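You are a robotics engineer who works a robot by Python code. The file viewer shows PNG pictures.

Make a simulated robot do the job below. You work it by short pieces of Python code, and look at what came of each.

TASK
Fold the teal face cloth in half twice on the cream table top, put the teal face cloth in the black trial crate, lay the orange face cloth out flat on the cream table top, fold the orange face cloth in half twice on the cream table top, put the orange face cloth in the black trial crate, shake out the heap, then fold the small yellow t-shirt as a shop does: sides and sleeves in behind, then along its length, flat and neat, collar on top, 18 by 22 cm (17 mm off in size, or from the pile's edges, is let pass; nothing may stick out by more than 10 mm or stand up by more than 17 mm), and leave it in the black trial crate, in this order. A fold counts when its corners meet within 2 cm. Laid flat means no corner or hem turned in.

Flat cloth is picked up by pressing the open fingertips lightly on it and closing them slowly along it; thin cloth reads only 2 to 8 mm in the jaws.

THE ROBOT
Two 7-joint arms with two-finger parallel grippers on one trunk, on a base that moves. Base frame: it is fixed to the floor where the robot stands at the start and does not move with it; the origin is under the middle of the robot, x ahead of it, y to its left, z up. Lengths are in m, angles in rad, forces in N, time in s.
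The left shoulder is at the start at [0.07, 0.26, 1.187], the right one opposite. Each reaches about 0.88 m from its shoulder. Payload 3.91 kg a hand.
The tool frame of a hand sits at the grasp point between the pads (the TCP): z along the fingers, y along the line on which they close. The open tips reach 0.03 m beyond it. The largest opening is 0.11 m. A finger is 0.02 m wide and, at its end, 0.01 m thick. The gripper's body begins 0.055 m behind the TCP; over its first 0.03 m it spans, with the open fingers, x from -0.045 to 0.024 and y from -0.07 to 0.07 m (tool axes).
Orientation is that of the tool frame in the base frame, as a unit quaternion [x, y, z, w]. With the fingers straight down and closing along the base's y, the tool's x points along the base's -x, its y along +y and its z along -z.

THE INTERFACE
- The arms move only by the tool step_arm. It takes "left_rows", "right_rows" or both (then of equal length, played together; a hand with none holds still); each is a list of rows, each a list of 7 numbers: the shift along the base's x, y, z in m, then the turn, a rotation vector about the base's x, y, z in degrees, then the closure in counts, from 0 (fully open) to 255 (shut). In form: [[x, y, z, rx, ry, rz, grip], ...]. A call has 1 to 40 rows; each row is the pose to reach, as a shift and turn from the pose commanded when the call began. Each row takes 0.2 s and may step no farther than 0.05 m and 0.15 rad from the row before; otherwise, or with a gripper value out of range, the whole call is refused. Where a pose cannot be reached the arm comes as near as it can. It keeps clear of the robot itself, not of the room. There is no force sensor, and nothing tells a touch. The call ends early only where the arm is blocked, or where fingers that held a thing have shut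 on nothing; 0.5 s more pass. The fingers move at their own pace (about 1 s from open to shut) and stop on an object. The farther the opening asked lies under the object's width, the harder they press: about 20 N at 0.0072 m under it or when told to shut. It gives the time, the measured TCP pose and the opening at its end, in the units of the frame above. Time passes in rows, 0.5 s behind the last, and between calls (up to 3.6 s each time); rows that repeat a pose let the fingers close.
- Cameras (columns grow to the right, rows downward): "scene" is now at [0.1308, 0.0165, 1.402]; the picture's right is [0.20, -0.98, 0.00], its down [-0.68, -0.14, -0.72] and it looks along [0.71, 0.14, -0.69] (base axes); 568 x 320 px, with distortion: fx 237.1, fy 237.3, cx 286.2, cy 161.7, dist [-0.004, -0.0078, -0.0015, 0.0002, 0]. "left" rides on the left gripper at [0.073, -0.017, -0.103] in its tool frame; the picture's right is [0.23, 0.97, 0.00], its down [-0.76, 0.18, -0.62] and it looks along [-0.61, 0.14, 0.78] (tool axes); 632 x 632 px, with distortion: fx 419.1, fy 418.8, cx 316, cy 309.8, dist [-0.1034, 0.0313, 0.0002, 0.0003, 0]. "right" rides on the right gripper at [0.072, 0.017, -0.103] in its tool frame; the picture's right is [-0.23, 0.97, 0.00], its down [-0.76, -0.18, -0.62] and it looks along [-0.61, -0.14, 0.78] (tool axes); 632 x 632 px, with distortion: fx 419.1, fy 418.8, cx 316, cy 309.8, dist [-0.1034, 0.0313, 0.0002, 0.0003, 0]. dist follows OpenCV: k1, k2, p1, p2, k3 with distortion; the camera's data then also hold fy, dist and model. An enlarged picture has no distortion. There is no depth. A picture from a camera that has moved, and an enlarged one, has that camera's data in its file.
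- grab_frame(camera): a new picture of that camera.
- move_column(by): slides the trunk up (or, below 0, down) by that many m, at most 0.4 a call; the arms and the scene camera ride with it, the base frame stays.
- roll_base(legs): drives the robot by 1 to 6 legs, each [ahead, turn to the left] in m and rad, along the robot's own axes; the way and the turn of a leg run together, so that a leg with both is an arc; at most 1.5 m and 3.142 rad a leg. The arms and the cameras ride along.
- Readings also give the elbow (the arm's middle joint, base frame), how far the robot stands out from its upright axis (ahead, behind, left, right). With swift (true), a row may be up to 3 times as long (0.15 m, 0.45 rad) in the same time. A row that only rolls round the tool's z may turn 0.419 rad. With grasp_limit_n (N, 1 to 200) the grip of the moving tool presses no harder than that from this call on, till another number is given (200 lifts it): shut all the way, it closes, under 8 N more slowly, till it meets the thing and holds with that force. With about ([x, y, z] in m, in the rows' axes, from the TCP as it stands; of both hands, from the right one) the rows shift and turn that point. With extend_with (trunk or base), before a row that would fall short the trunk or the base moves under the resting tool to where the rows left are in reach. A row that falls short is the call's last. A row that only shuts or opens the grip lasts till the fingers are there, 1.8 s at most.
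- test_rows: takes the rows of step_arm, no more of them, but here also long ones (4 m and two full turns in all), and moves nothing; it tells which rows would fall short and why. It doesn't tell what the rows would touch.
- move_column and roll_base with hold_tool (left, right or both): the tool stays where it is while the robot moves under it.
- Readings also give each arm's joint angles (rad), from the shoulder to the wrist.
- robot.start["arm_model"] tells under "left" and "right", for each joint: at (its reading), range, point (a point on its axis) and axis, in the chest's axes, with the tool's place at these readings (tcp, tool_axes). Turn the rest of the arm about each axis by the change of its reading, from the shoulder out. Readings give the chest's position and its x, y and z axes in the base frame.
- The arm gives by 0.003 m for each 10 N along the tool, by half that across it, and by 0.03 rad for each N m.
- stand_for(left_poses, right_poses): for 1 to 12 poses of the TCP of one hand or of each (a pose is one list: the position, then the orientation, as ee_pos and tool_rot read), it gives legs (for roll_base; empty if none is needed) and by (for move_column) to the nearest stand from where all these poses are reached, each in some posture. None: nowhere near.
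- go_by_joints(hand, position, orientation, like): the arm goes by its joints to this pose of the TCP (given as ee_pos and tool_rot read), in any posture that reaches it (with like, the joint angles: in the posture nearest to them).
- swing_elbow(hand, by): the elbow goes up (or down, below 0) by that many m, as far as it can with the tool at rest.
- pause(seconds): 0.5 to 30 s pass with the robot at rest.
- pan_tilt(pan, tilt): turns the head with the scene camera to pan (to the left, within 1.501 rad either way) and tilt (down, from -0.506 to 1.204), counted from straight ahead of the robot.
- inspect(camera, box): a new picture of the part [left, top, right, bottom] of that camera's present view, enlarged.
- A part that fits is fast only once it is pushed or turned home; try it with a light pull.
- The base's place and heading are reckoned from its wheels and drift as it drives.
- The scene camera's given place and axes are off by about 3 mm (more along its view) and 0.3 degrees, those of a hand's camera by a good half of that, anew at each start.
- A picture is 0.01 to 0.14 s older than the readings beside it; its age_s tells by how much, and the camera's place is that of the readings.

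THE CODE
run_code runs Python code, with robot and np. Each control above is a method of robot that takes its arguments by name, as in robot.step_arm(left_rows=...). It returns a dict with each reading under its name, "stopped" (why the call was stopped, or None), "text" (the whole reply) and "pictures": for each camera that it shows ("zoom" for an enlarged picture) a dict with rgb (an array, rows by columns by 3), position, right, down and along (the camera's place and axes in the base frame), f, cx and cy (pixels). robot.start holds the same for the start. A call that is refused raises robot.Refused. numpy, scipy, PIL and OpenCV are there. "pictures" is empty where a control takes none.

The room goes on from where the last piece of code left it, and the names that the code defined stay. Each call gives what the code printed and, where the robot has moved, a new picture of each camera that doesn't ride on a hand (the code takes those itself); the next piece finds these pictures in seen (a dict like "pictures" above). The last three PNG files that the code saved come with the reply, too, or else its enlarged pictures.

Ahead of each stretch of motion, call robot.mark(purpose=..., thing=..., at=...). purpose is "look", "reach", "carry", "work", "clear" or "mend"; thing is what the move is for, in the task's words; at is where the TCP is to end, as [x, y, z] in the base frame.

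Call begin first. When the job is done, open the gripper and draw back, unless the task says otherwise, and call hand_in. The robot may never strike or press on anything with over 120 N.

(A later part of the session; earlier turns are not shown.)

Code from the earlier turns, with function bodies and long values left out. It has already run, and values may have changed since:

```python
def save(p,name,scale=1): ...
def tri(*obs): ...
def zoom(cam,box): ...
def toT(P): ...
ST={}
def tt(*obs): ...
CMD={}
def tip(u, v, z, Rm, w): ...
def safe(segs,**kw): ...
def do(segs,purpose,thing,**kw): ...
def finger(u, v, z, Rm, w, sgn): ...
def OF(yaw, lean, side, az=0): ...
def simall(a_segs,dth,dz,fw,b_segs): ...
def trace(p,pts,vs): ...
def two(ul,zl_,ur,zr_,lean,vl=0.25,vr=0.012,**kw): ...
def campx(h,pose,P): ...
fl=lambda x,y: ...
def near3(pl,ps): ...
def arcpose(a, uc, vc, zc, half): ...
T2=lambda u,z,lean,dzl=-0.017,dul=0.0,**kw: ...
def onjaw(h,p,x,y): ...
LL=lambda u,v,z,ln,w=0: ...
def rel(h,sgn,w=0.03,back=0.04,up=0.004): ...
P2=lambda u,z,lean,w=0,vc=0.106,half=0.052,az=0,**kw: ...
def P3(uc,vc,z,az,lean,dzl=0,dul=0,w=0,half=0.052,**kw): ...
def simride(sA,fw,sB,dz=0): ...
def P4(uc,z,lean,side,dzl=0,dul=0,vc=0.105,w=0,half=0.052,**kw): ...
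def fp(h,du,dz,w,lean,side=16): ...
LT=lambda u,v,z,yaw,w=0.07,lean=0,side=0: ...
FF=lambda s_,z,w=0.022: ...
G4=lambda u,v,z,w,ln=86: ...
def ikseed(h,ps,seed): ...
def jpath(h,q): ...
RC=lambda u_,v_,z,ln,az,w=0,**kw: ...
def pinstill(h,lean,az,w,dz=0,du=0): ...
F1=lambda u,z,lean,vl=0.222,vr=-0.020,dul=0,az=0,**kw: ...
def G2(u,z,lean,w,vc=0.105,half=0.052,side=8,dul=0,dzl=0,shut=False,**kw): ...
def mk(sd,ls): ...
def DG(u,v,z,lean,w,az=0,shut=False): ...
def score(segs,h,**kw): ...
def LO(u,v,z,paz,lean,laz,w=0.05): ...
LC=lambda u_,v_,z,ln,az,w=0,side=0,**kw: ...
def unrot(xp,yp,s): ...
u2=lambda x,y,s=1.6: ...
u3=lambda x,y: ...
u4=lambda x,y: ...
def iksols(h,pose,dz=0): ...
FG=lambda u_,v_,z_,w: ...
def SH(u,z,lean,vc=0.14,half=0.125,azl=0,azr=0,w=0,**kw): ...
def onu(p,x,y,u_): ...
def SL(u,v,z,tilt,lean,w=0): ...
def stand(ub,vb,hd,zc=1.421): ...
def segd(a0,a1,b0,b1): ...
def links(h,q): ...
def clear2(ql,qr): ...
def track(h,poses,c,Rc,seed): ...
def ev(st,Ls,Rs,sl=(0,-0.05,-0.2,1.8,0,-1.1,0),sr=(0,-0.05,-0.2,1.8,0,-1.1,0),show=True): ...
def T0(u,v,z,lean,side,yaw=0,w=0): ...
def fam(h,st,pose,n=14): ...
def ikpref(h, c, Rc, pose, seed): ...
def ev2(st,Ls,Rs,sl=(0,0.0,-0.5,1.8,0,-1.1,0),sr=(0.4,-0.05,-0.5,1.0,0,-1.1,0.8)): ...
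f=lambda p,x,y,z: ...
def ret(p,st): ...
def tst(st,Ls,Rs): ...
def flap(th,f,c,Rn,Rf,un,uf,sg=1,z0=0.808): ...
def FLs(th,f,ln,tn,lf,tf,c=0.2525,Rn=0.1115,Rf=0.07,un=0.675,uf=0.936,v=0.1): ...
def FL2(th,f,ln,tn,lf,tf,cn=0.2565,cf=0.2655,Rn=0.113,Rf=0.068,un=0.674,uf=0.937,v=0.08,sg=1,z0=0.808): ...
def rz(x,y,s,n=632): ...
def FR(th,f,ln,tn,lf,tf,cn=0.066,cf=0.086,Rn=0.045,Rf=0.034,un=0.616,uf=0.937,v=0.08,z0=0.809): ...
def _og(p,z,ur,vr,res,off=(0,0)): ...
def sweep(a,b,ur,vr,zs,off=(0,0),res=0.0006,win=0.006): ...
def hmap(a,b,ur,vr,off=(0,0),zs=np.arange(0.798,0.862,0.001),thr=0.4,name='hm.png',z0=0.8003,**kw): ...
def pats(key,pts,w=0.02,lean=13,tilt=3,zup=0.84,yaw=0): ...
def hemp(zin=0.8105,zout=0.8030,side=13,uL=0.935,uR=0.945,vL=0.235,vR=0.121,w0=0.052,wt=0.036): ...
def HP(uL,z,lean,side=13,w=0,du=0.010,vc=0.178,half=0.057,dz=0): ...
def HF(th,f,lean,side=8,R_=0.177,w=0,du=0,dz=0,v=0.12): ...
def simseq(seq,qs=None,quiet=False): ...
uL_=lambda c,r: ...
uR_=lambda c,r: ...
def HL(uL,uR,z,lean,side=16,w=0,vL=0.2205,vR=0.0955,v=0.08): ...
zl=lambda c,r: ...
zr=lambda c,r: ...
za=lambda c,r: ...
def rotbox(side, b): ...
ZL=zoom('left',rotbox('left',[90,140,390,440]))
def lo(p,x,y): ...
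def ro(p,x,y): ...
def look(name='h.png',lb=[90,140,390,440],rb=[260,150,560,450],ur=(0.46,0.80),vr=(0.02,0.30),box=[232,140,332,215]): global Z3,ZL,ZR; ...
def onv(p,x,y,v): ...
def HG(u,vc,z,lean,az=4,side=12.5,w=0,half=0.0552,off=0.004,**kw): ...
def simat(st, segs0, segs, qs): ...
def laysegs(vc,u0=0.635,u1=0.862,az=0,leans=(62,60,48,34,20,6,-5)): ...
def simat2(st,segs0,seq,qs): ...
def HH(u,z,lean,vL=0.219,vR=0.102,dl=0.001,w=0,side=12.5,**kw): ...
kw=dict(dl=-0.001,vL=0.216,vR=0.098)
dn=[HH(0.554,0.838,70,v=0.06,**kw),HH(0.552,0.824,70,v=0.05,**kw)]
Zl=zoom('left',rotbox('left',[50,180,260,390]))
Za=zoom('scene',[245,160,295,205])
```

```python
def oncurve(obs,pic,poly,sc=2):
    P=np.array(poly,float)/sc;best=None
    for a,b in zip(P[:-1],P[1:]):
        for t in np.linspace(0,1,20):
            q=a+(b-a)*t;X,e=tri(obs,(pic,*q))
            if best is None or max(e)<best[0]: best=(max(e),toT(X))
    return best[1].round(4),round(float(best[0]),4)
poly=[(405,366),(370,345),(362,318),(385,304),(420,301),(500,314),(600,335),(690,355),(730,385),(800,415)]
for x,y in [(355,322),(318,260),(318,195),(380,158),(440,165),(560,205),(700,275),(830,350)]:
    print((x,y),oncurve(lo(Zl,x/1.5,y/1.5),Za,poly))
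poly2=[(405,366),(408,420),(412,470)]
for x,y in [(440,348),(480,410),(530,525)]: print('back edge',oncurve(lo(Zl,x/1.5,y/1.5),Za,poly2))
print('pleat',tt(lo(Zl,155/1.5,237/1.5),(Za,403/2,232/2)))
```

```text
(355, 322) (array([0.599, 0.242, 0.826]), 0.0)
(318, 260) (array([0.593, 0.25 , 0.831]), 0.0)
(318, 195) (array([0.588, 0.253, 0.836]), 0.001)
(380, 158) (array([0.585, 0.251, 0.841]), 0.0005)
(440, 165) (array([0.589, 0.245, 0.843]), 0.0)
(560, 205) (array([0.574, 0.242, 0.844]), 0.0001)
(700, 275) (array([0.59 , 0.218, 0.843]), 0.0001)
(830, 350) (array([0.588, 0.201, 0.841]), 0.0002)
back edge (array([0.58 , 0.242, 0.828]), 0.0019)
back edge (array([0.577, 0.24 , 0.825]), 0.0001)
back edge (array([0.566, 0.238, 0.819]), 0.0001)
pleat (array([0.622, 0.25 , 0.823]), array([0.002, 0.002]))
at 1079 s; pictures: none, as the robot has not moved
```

```python
L70=CMD['left'][1];L80=OF(-90,79,-12.5,0)
sg=[dict(L=finger(0.551,0.216,0.822,L70,0.02,-1),n=1),
    dict(L=finger(0.519,0.223,0.826,L70,0.026,-1),v=0.08),
    dict(L=finger(0.535,0.228,0.846,L80,0.028,-1),v=0.1),
    dict(L=finger(0.578,0.226,0.8395,L80,0.026,-1),v=0.1)]
if do(sg,'mend','small yellow t-shirt'):
    look(lb=[50,170,390,510],rb=[240,170,630,560])
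```

```text
l q2min 0.22 elb v 0.407..0.428 q5 0.47..0.56 q6 -0.06..0.13 q7 -1.18..-1.14 emax 0.0001 end [ 0.051  0.216 -0.898  1.237  0.515  0.132 -1.141]
9 rows: every row is in reach
l tcpT [0.5497, 0.2316, 0.8579] w 0.0276 elbT [0.143 0.406 1.048] q [0.044, 0.215, -0.894, 1.239, 0.515, 0.138, -1.147]
r tcpT [0.5227, 0.0906, 0.8343] w 0.004 elbT [ 0.263 -0.162  1.052] q [0.239, 0.086, -1.573, 1.052, 1.124, -0.4, -0.803]
t 1081.6 base [0.0565, 0.0913, 0.316] chest [0.0562, 0.0923, 1.4212] out [0.52, 0.28, 0.4, 0.33]
l tip [0.5784, 0.2251, 0.8524] err [-2.  -0.9  0.1]
at 1082 s; pictures: scene, h.png, o.png
```

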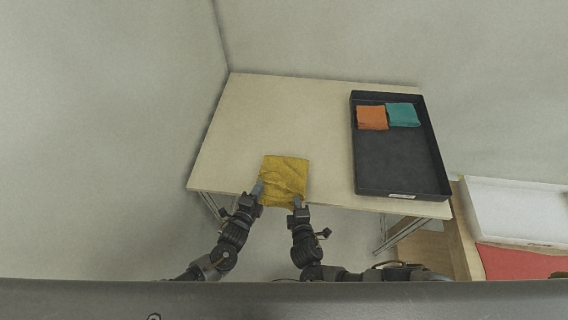

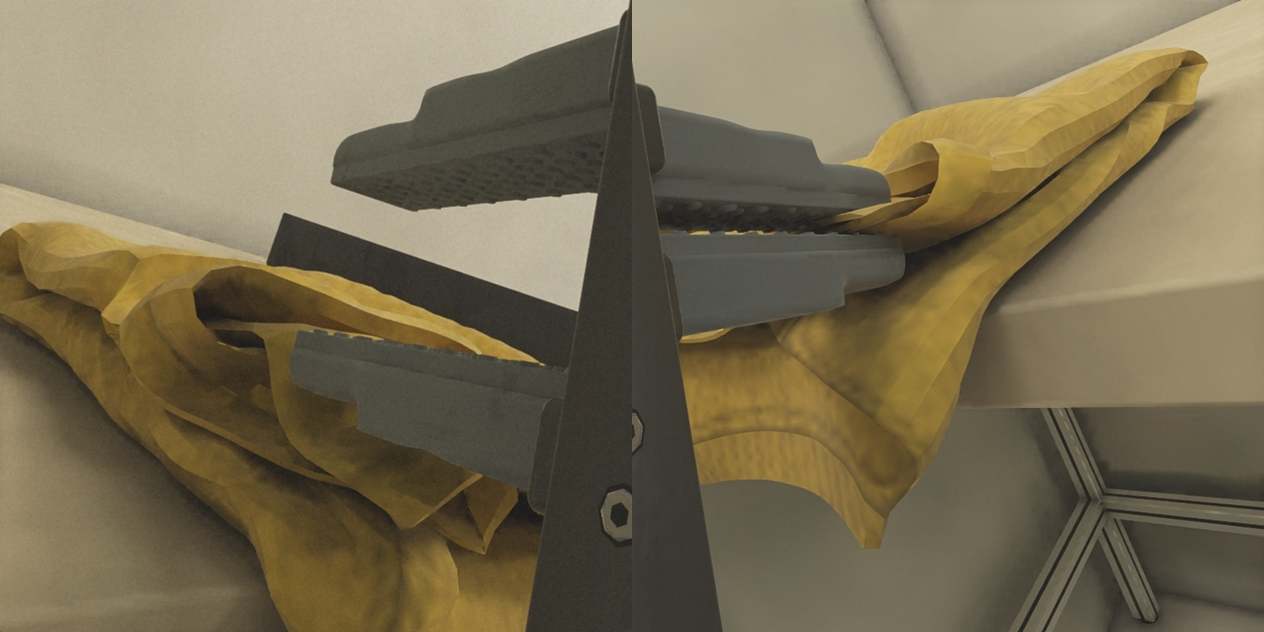

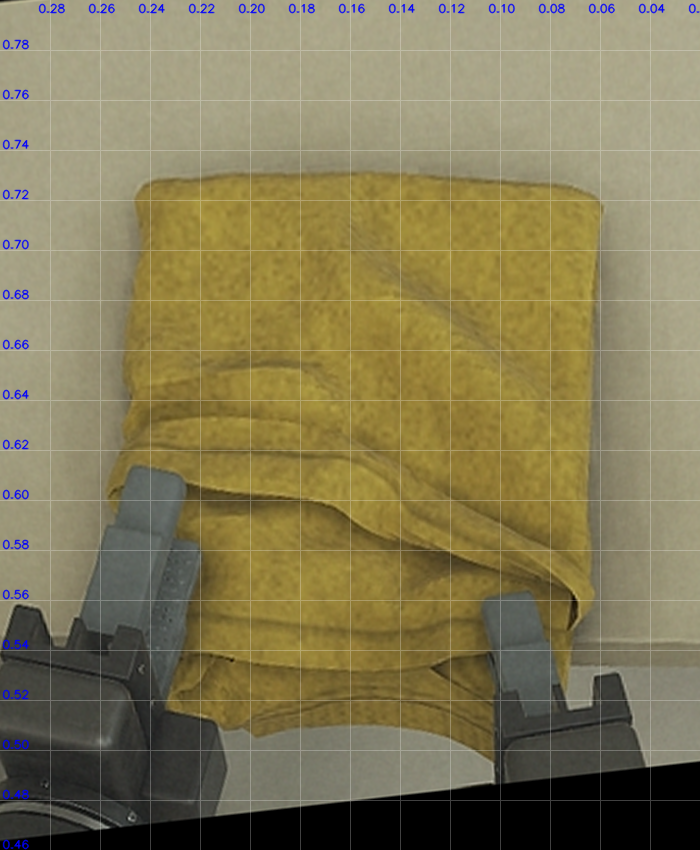

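```python
sg=[dict(L=finger(0.607,0.224,0.839,L80,0.022,-1),v=0.07),
    dict(L=finger(0.607,0.224,0.839,L80,0.006,-1),n=2)]
last=list(sg[-1]['L']);last[2]=0
sg.append(dict(L=last,n=1))
if do(sg,'mend','small yellow t-shirt'):
    print(ST['left_gripper_width'])
    if ST['left_gripper_width']>0.001:
        do([dict(L=tip(0.583,0.220,0.837,L80,0),v=0.04)],'mend','small yellow t-shirt')
    look(lb=[0,170,390,560],rb=[240,170,630,560])
```

```text
l q2min 0.16 elb v 0.391..0.403 q5 0.48..0.50 q6 0.14..0.18 q7 -1.14..-1.11 emax 0.0002 end [ 0.113  0.165 -0.878  1.106  0.483  0.177 -1.115]
6 rows: every row is in reach
l tcpT [0.5766, 0.2305, 0.8474] w 0.0 elbT [0.169 0.391 1.048] q [0.108, 0.164, -0.876, 1.108, 0.487, 0.185, -1.117]
r tcpT [0.5228, 0.0906, 0.8342] w 0.004 elbT [ 0.263 -0.162  1.052] q [0.239, 0.086, -1.573, 1.052, 1.124, -0.4, -0.803]
t 1083.4 base [0.0565, 0.0913, 0.316] chest [0.0564, 0.0923, 1.4212] out [0.55, 0.28, 0.38, 0.33]
l tip [0.6054, 0.224, 0.8419] err [-2.2 -0.  -0. ]
0.0
at 1083 s; pictures: scene, h.png, o.png
```

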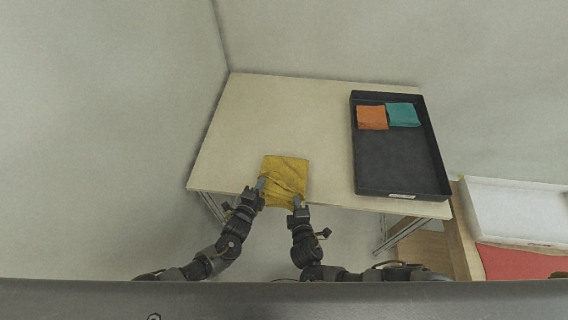

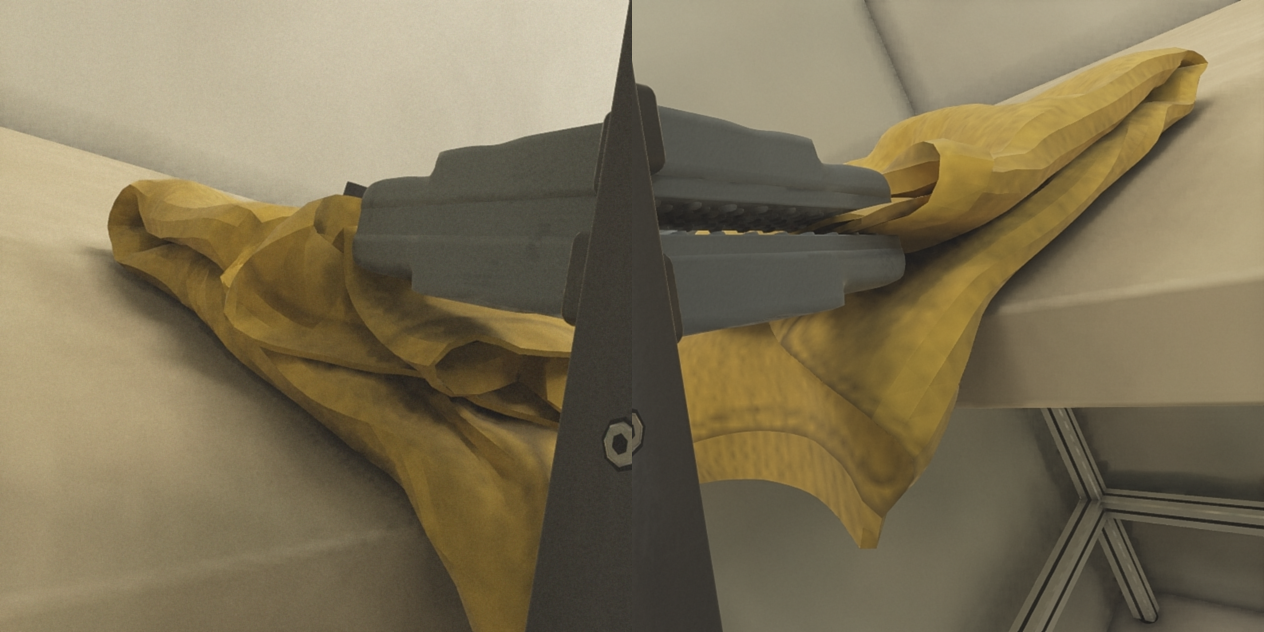

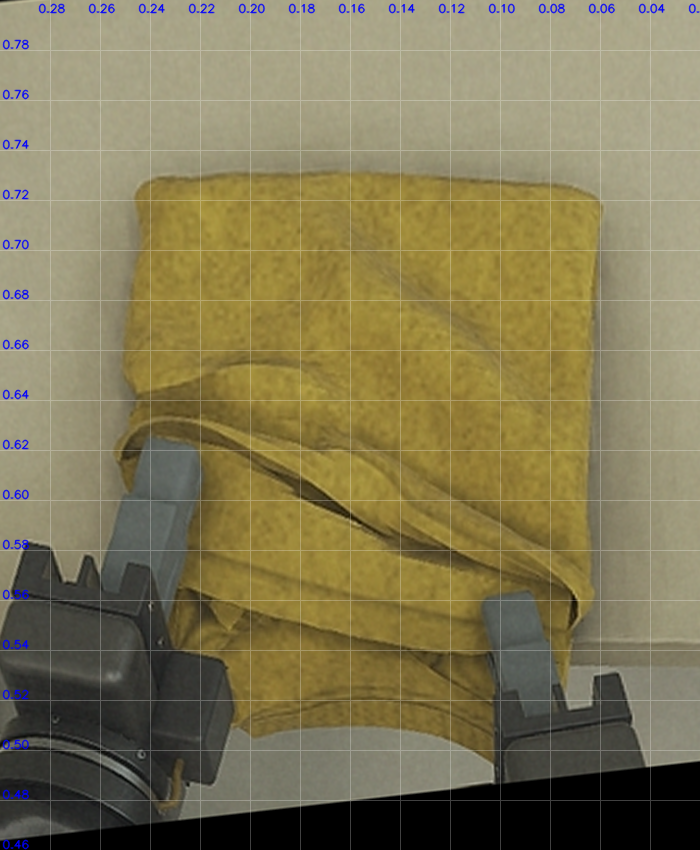

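```python
Zl=zoom('left',rotbox('left',[120,230,340,450]));save(np.rot90(Zl['rgb'],1),'zl.png',1.5)
Za=zoom('scene',[245,160,295,205]);save(Za,'za.png',2)
```

```text
at 1083 s; pictures: zl.png, za.png
```

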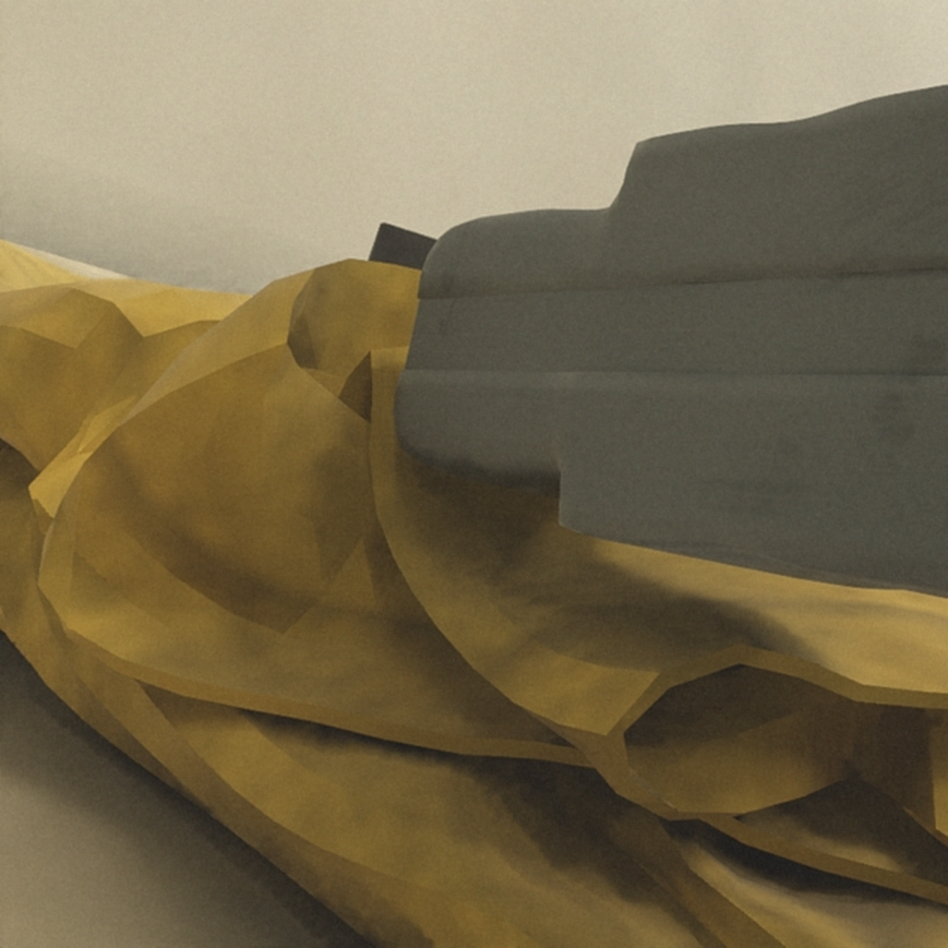

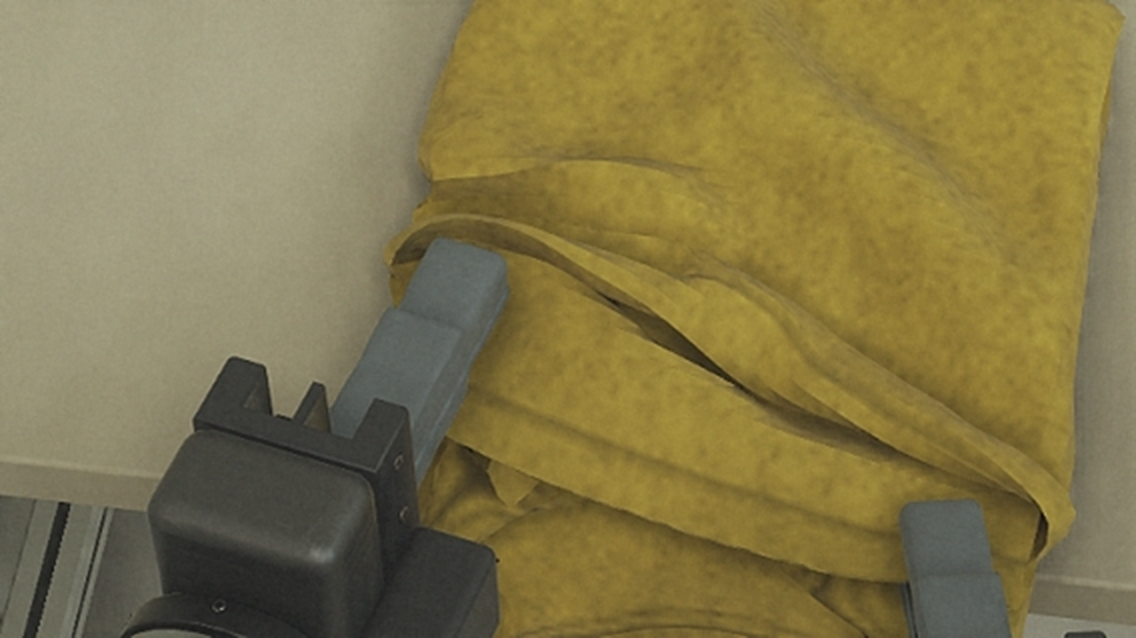

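```python
def FL(u,v,z,lean,w,side=-12.5,az=0): return finger(u,v,z,OF(-90,lean,side,az),w,-1)
sg=[dict(L=FL(0.599,0.225,0.840,68,0.036),n=2),
    dict(L=FL(0.597,0.225,0.837,22,0.045),v=0.1)]
if do(sg,'mend','small yellow t-shirt'):
    look(lb=[50,130,390,470],rb=[240,170,630,560])
```

```text
l q2min 0.11 elb v 0.393..0.436 q5 -0.71..0.43 q6 -1.04..-0.01 q7 -1.12..-0.57 emax 0.0001 end [ 0.358  0.112 -0.44   1.319 -0.711 -1.042 -0.573]
9 rows: every row is in reach
l tcpT [0.6049, 0.231, 0.8726] w 0.045 elbT [0.264 0.391 1.076] q [0.347, 0.11, -0.433, 1.332, -0.702, -1.049, -0.59]
r tcpT [0.523, 0.0905, 0.8341] w 0.004 elbT [ 0.263 -0.162  1.052] q [0.239, 0.086, -1.573, 1.052, 1.124, -0.4, -0.803]
t 1085.7 base [0.0565, 0.0913, 0.316] chest [0.0568, 0.0921, 1.4212] out [0.59, 0.28, 0.36, 0.33]
l tip [0.6159, 0.2245, 0.8455] err [-1.9 -0.5  0. ]
at 1086 s; pictures: scene, h.png, o.png
```

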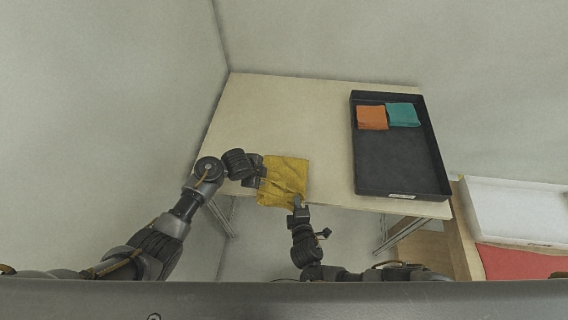

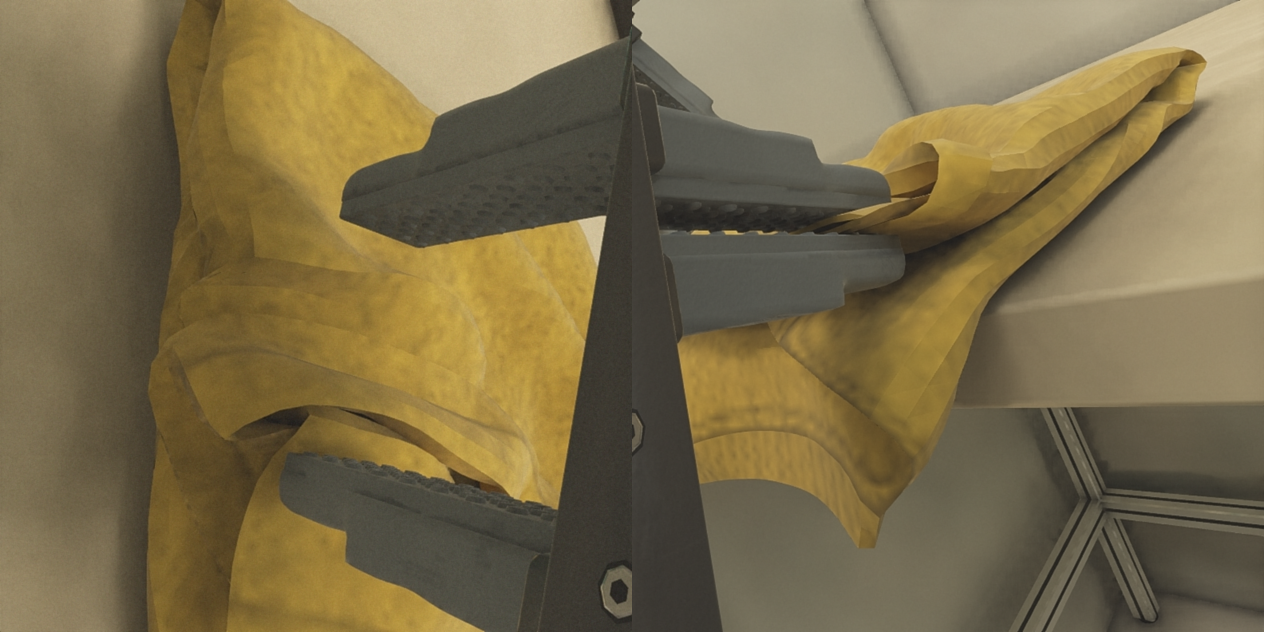

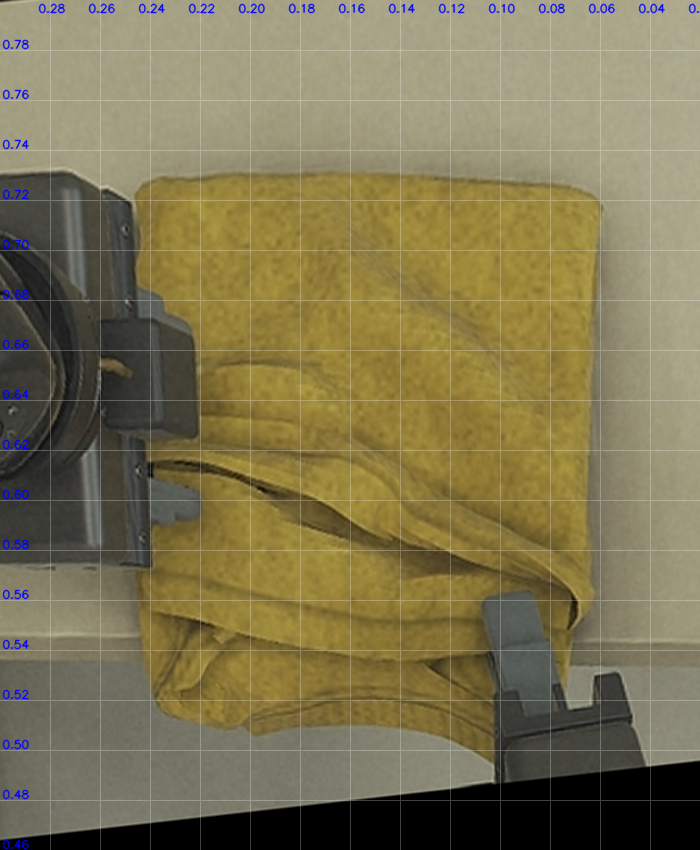

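```python
sg=[dict(L=FL(0.592,0.225,0.834,9,0.040),n=2),
    dict(L=FL(0.591,0.225,0.833,4,0.034),n=1),
    dict(L=FL(0.591,0.225,0.833,4,0.020),n=2),
    dict(L=FL(0.591,0.225,0.833,4,0.008),n=2)]
last=list(sg[-1]['L']);last[2]=0
sg.append(dict(L=last,n=1))
if do(sg,'mend','small yellow t-shirt'):
    print(ST['left_gripper_width'])
    look(lb=[50,130,390,470],rb=[240,170,630,560])
```

```text
l q2min -0.03 elb v 0.350..0.373 q5 -1.06..-0.86 q6 -1.27..-1.13 q7 -0.54..-0.48 emax 0.0001 end [ 0.48  -0.034 -0.164  1.023 -1.059 -1.272 -0.48 ]
8 rows: every row is in reach
l tcpT [0.5907, 0.2317, 0.8624] w 0.0053 elbT [0.314 0.35  1.099] q [0.473, -0.035, -0.159, 1.033, -1.066, -1.278, -0.476]
r tcpT [0.5229, 0.0905, 0.8342] w 0.004 elbT [ 0.263 -0.162  1.052] q [0.239, 0.086, -1.573, 1.052, 1.124, -0.4, -0.803]
t 1088.0 base [0.0565, 0.0913, 0.316] chest [0.0564, 0.0923, 1.4212] out [0.59, 0.28, 0.32, 0.33]
l tip [0.5928, 0.2252, 0.8332] err [-2.2  0.2 -0.1]
0.0053
at 1088 s; pictures: scene, h.png, o.png
```

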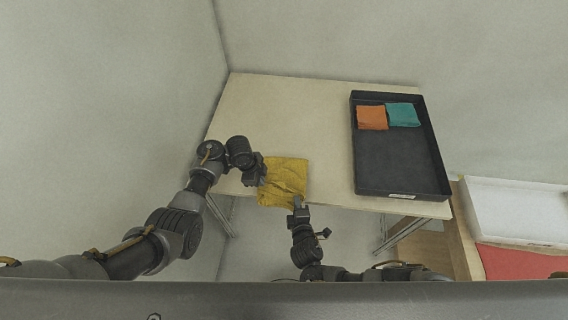

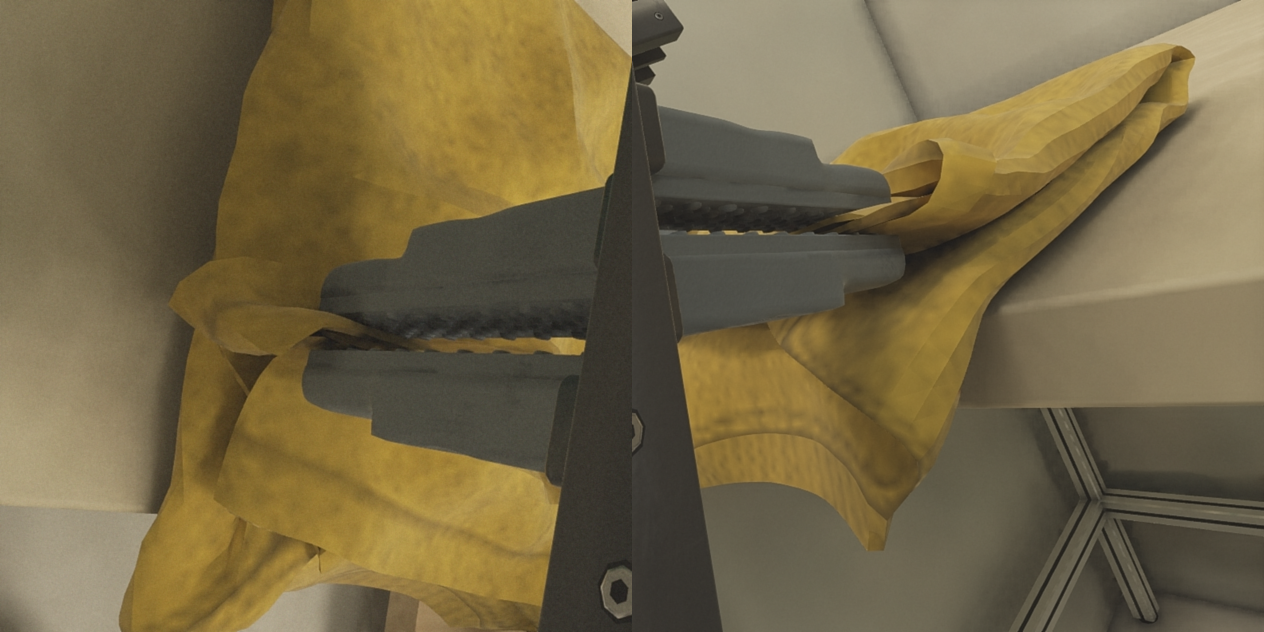

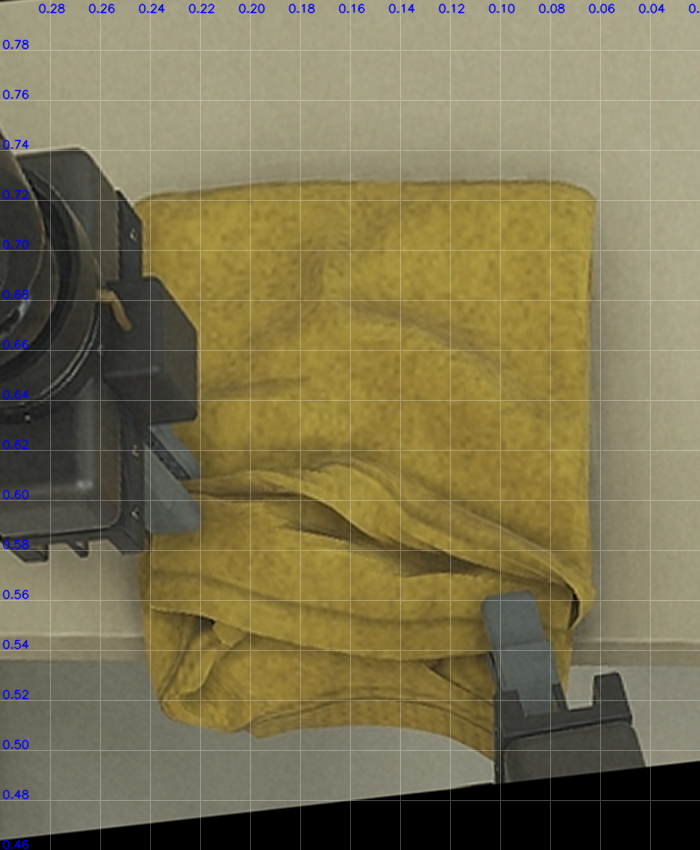

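```python
def FF(u,v,z,lean,w,side=-12.5,az=0): return finger(u,v,z,OF(-90,lean,side,az),w,1)
sg=[dict(L=FF(0.598,0.225,0.833,8,0.016),n=1),
    dict(L=FF(0.598,0.225,0.833,14,0.034),n=3)]
if do(sg,'mend','small yellow t-shirt'):
    look(lb=[50,130,390,470],rb=[240,170,630,560])
```

```text
l q2min -0.00 elb v 0.358..0.375 q5 -1.02..-0.89 q6 -1.23..-1.15 q7 -0.51..-0.48 emax 0.0001 end [ 0.332  0.06  -0.32   1.286 -0.894 -1.15  -0.507]
4 rows: every row is in reach
l tcpT [0.5723, 0.2311, 0.8578] w 0.0335 elbT [0.261 0.375 1.073] q [0.328, 0.059, -0.325, 1.297, -0.895, -1.159, -0.501]
r tcpT [0.5228, 0.0906, 0.8343] w 0.004 elbT [ 0.263 -0.162  1.052] q [0.239, 0.086, -1.573, 1.052, 1.124, -0.4, -0.803]
t 1089.3 base [0.0565, 0.0913, 0.316] chest [0.0562, 0.0924, 1.4212] out [0.56, 0.28, 0.34, 0.33]
l tip [0.5794, 0.2247, 0.8293] err [-2.1 -0.3  0.5]
at 1089 s; pictures: scene, h.png, o.png
```

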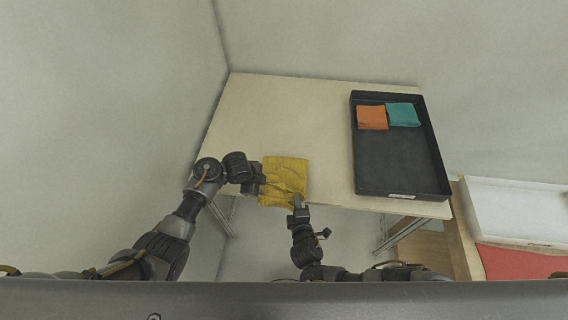

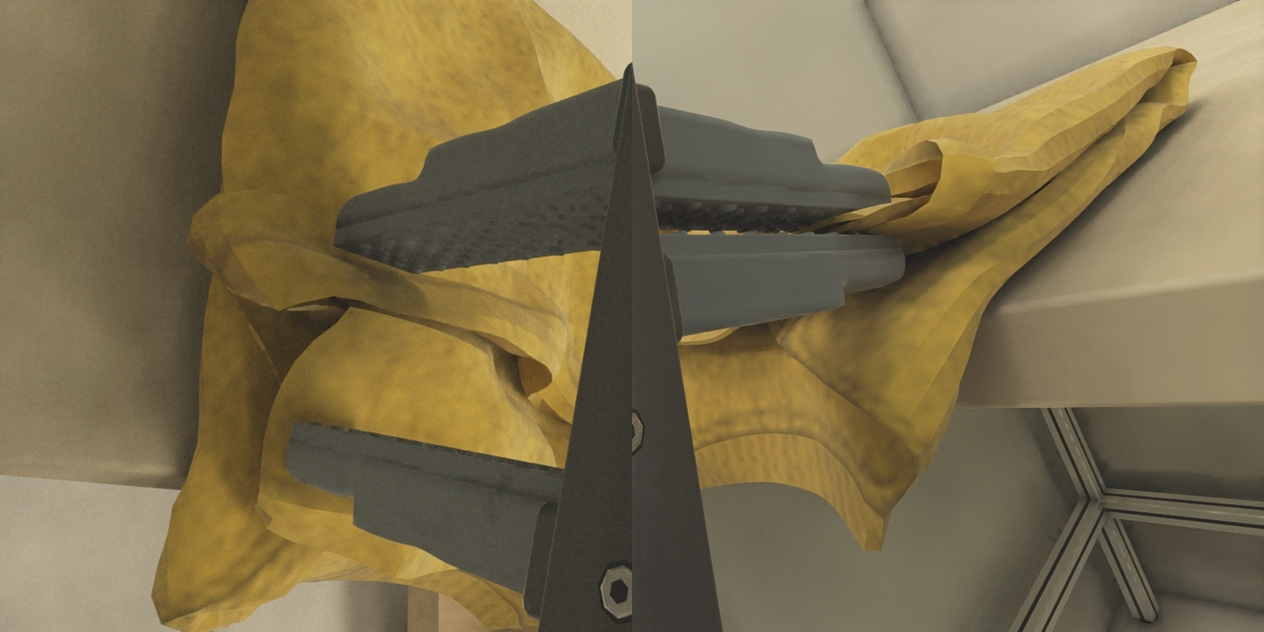

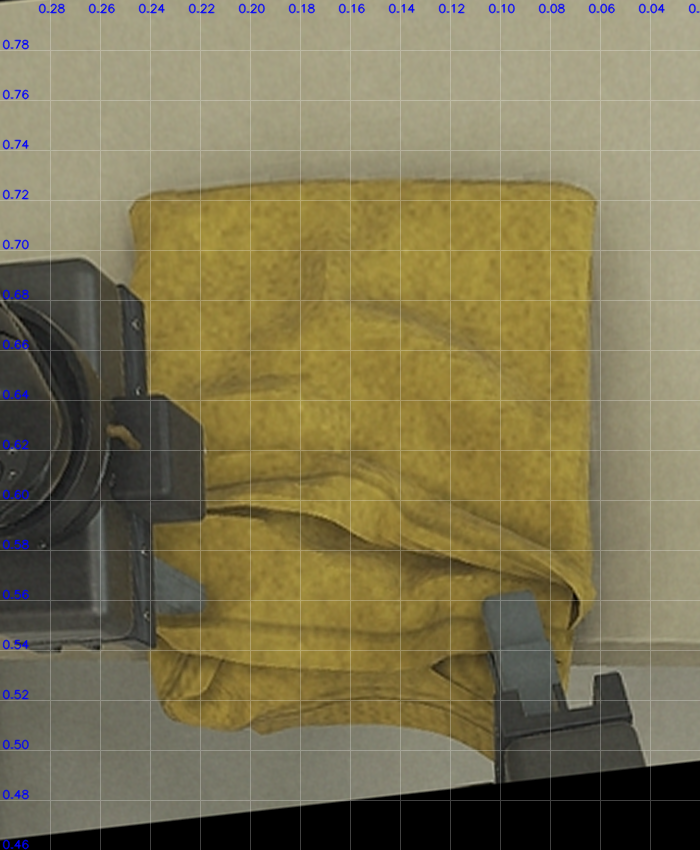

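```python
sg=[dict(L=FF(0.586,0.225,0.836,16,0.034),n=2),
    dict(L=FL(0.535,0.227,0.848,32,0.036),v=0.1),
    dict(L=FL(0.488,0.222,0.80,70,0.055),v=0.12)]
if do(sg,'mend','small yellow t-shirt'):
    look(lb=[30,140,390,500],rb=[240,170,630,560])
    Za=zoom('scene',[250,170,320,222]);save(Za,'za.png',2)
```

```text
l q2min 0.07 elb v 0.379..0.464 q5 -0.88..0.59 q6 -1.15..-0.03 q7 -1.13..-0.50 emax 0.0002 end [-0.068  0.308 -1.004  1.412  0.592 -0.032 -1.133]
11 rows: every row is in reach
l tcpT [0.4679, 0.228, 0.8362] w 0.0546 elbT [0.091 0.433 1.052] q [-0.079, 0.305, -0.993, 1.415, 0.585, -0.024, -1.141]
r tcpT [0.5229, 0.0904, 0.8342] w 0.004 elbT [ 0.263 -0.162  1.052] q [0.239, 0.086, -1.573, 1.052, 1.124, -0.4, -0.803]
t 1092.2 base [0.0565, 0.0913, 0.316] chest [0.0564, 0.0923, 1.4212] out [0.48, 0.28, 0.43, 0.33]
l tip [0.4954, 0.2214, 0.8263] err [-2.  -0.6  0.4]
at 1092 s; pictures: scene, h.png, o.png, za.png
```

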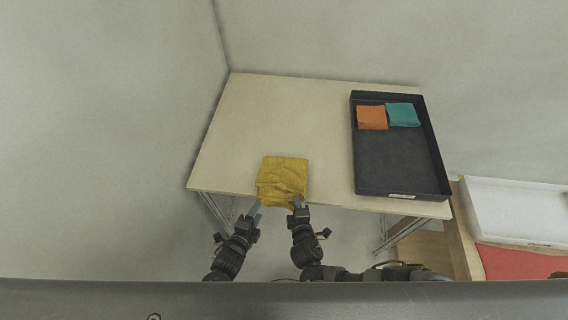

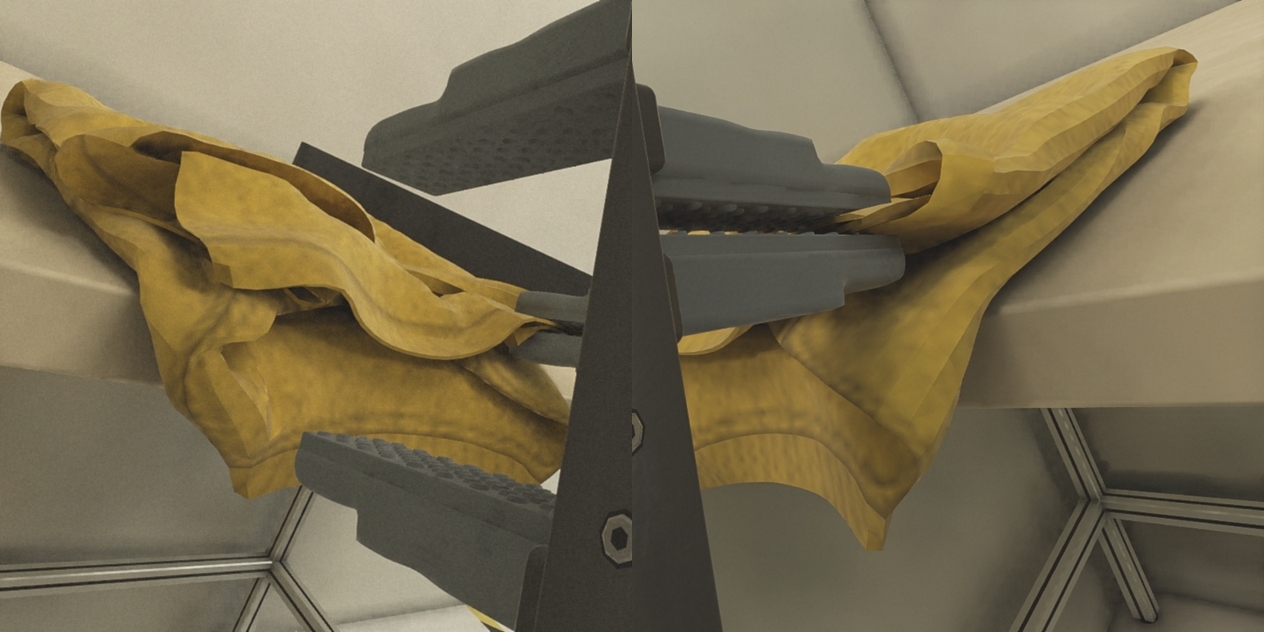

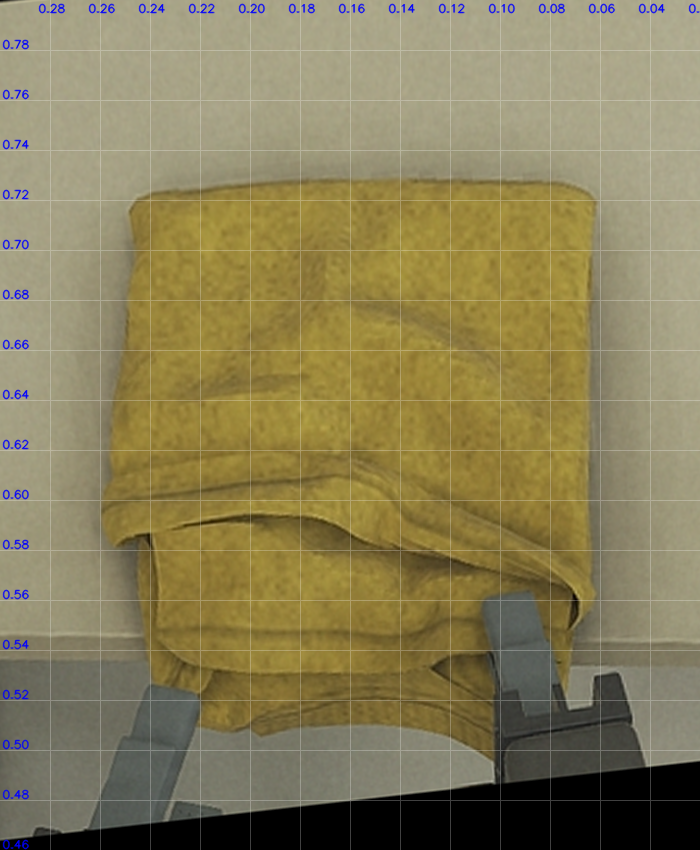

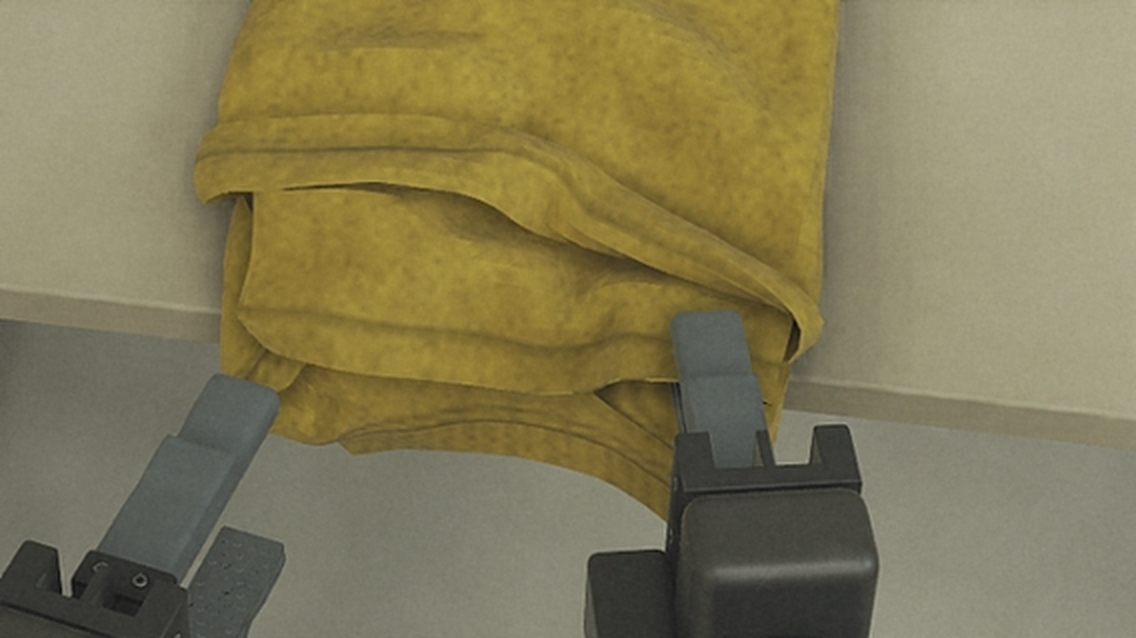

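```python
Zl=zoom('left',rotbox('left',[80,230,290,440]));save(np.rot90(Zl['rgb'],1),'zl.png',1.5)
poly=[(222,330),(222,375),(275,430),(312,444),(340,442),(352,453)]
for x,y in [(140,300),(160,380),(170,403),(200,432),(230,468),(246,498)]:
    print((x,y),[onv(*lo(ZL,x,y),v).round(3).tolist() for v in (0.24,0.23,0.22,0.21,0.20)],oncurve(lo(ZL,x,y),Za,poly))
print('hem',[ (oncurve(lo(ZL,x,y),Za,[(240,318),(265,350),(310,367),(450,385),(580,394)])) for x,y in [(210,255),(232,286),(340,293),(440,358)]])
for ln in (84,90,96): print(ln,safe([dict(L=FL(0.50,0.218,0.76,ln,0.075)),dict(L=FL(0.549,0.216,0.76,ln,0.075)),dict(L=FL(0.545,0.216,0.801,ln,0.03))]))
```

```text
(140, 300) [[0.561, 0.24, 0.796], [0.583, 0.23, 0.789], [0.605, 0.22, 0.783], [0.627, 0.21, 0.776], [0.649, 0.2, 0.77]] (array([0.547, 0.245, 0.799]), 0.0015)
(160, 380) [[0.535, 0.24, 0.785], [0.554, 0.23, 0.777], [0.573, 0.22, 0.77], [0.591, 0.21, 0.762], [0.61, 0.2, 0.754]] (array([0.535, 0.24 , 0.785]), 0.0001)
(170, 403) [[0.527, 0.24, 0.783], [0.545, 0.23, 0.775], [0.562, 0.22, 0.767], [0.58, 0.21, 0.759], [0.597, 0.2, 0.751]] (array([0.533, 0.236, 0.78 ]), 0.0002)
(200, 432) [[0.511, 0.24, 0.785], [0.526, 0.23, 0.777], [0.542, 0.22, 0.769], [0.558, 0.21, 0.761], [0.573, 0.2, 0.754]] (array([0.528, 0.229, 0.776]), 0.0002)
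(230, 468) [[0.496, 0.24, 0.785], [0.509, 0.23, 0.777], [0.523, 0.22, 0.77], [0.537, 0.21, 0.762], [0.551, 0.2, 0.754]] (array([0.526, 0.218, 0.768]), 0.0001)
(246, 498) [[0.487, 0.24, 0.784], [0.5, 0.23, 0.776], [0.512, 0.22, 0.768], [0.525, 0.21, 0.76], [0.538, 0.2, 0.752]] (array([0.53 , 0.206, 0.756]), 0.0001)
hem [(array([0.544, 0.236, 0.816]), 0.0004), (array([0.539, 0.23 , 0.811]), 0.0001), (array([0.529, 0.207, 0.82 ]), 0.0001), (array([0.534, 0.155, 0.807]), 0.0001)]
   l q2min 0.06 elb v 0.348..0.405 q5 0.64..0.70 q6 0.21..0.51 q7 -1.11..-1.02 emax 0.0002 end [ 0.041  0.123 -0.954  0.953  0.662  0.404 -1.052]
5 rows: every row is in reach
84 True
   l q2min -0.05 elb v 0.310..0.410 q5 0.64..0.74 q6 0.19..0.79 q7 -1.12..-0.99 emax 0.0002 end [ 0.068  0.036 -0.914  0.734  0.74   0.626 -0.99 ]
6 rows: every row is in reach
90 True
   l q2min -0.15 elb v 0.284..0.412 q5 0.34..0.78 q6 0.18..1.19 q7 -1.33..-0.93 emax 0.0003 end [ 0.159 -0.137 -0.701  0.311  0.781  1.022 -0.933]
7 rows: every row is in reach
96 True
at 1092 s; pictures: scene, zl.png
```

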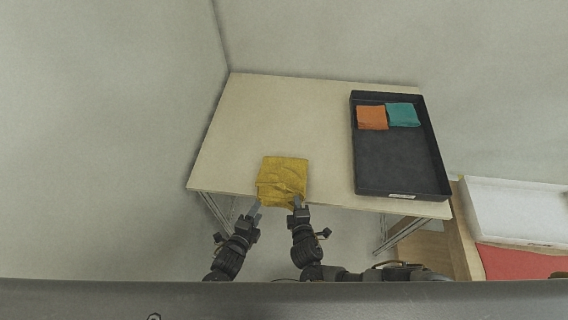

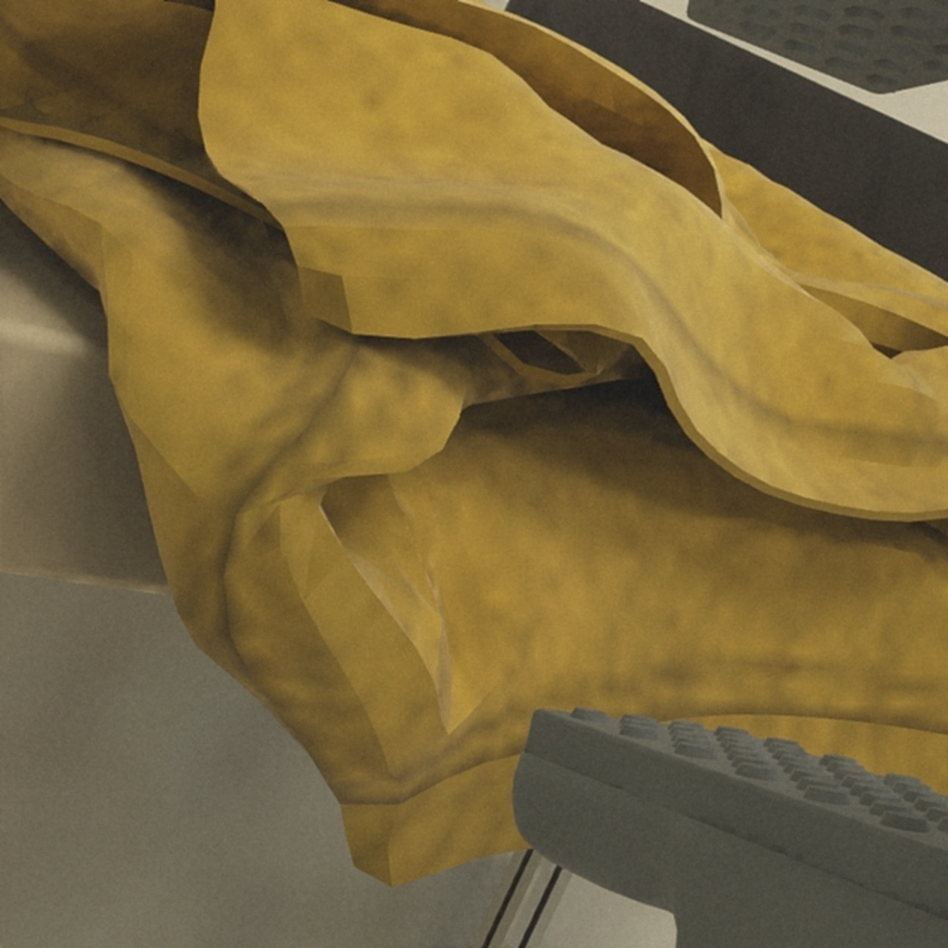

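```python
sg=[dict(L=FL(0.497,0.228,0.756,86,0.088),v=0.12),
    dict(L=FL(0.558,0.217,0.757,87,0.088),v=0.1),
    dict(L=FL(0.555,0.217,0.766,87,0.080),n=1),
    dict(L=FL(0.549,0.217,0.772,87,0.074),n=1),
    dict(L=FL(0.547,0.217,0.787,86,0.060),n=2),
    dict(L=FL(0.546,0.217,0.800,84,0.046),n=2)]
if do(sg,'reach','small yellow t-shirt'):
    look(lb=[30,140,390,500],rb=[240,170,630,560])
    Za=zoom('scene',[250,170,320,222]);save(Za,'za.png',2)
```

```text
l q2min 0.01 elb v 0.333..0.417 q5 0.62..0.71 q6 0.15..0.62 q7 -1.12..-1.02 emax 0.0002 end [ 0.038  0.141 -0.961  1.     0.66   0.374 -1.062]
13 rows: every row is in reach
l tcpT [0.5179, 0.2234, 0.8268] w 0.0459 elbT [0.14  0.377 1.044] q [0.03, 0.141, -0.948, 1.009, 0.651, 0.38, -1.073]
r tcpT [0.5228, 0.0906, 0.8342] w 0.004 elbT [ 0.263 -0.162  1.052] q [0.239, 0.086, -1.573, 1.052, 1.124, -0.4, -0.803]
t 1095.7 base [0.0565, 0.0913, 0.316] chest [0.0564, 0.0923, 1.4212] out [0.49, 0.28, 0.37, 0.33]
l tip [0.547, 0.2169, 0.8239] err [-1.4 -0.1  1. ]
at 1096 s; pictures: scene, h.png, o.png, za.png
```

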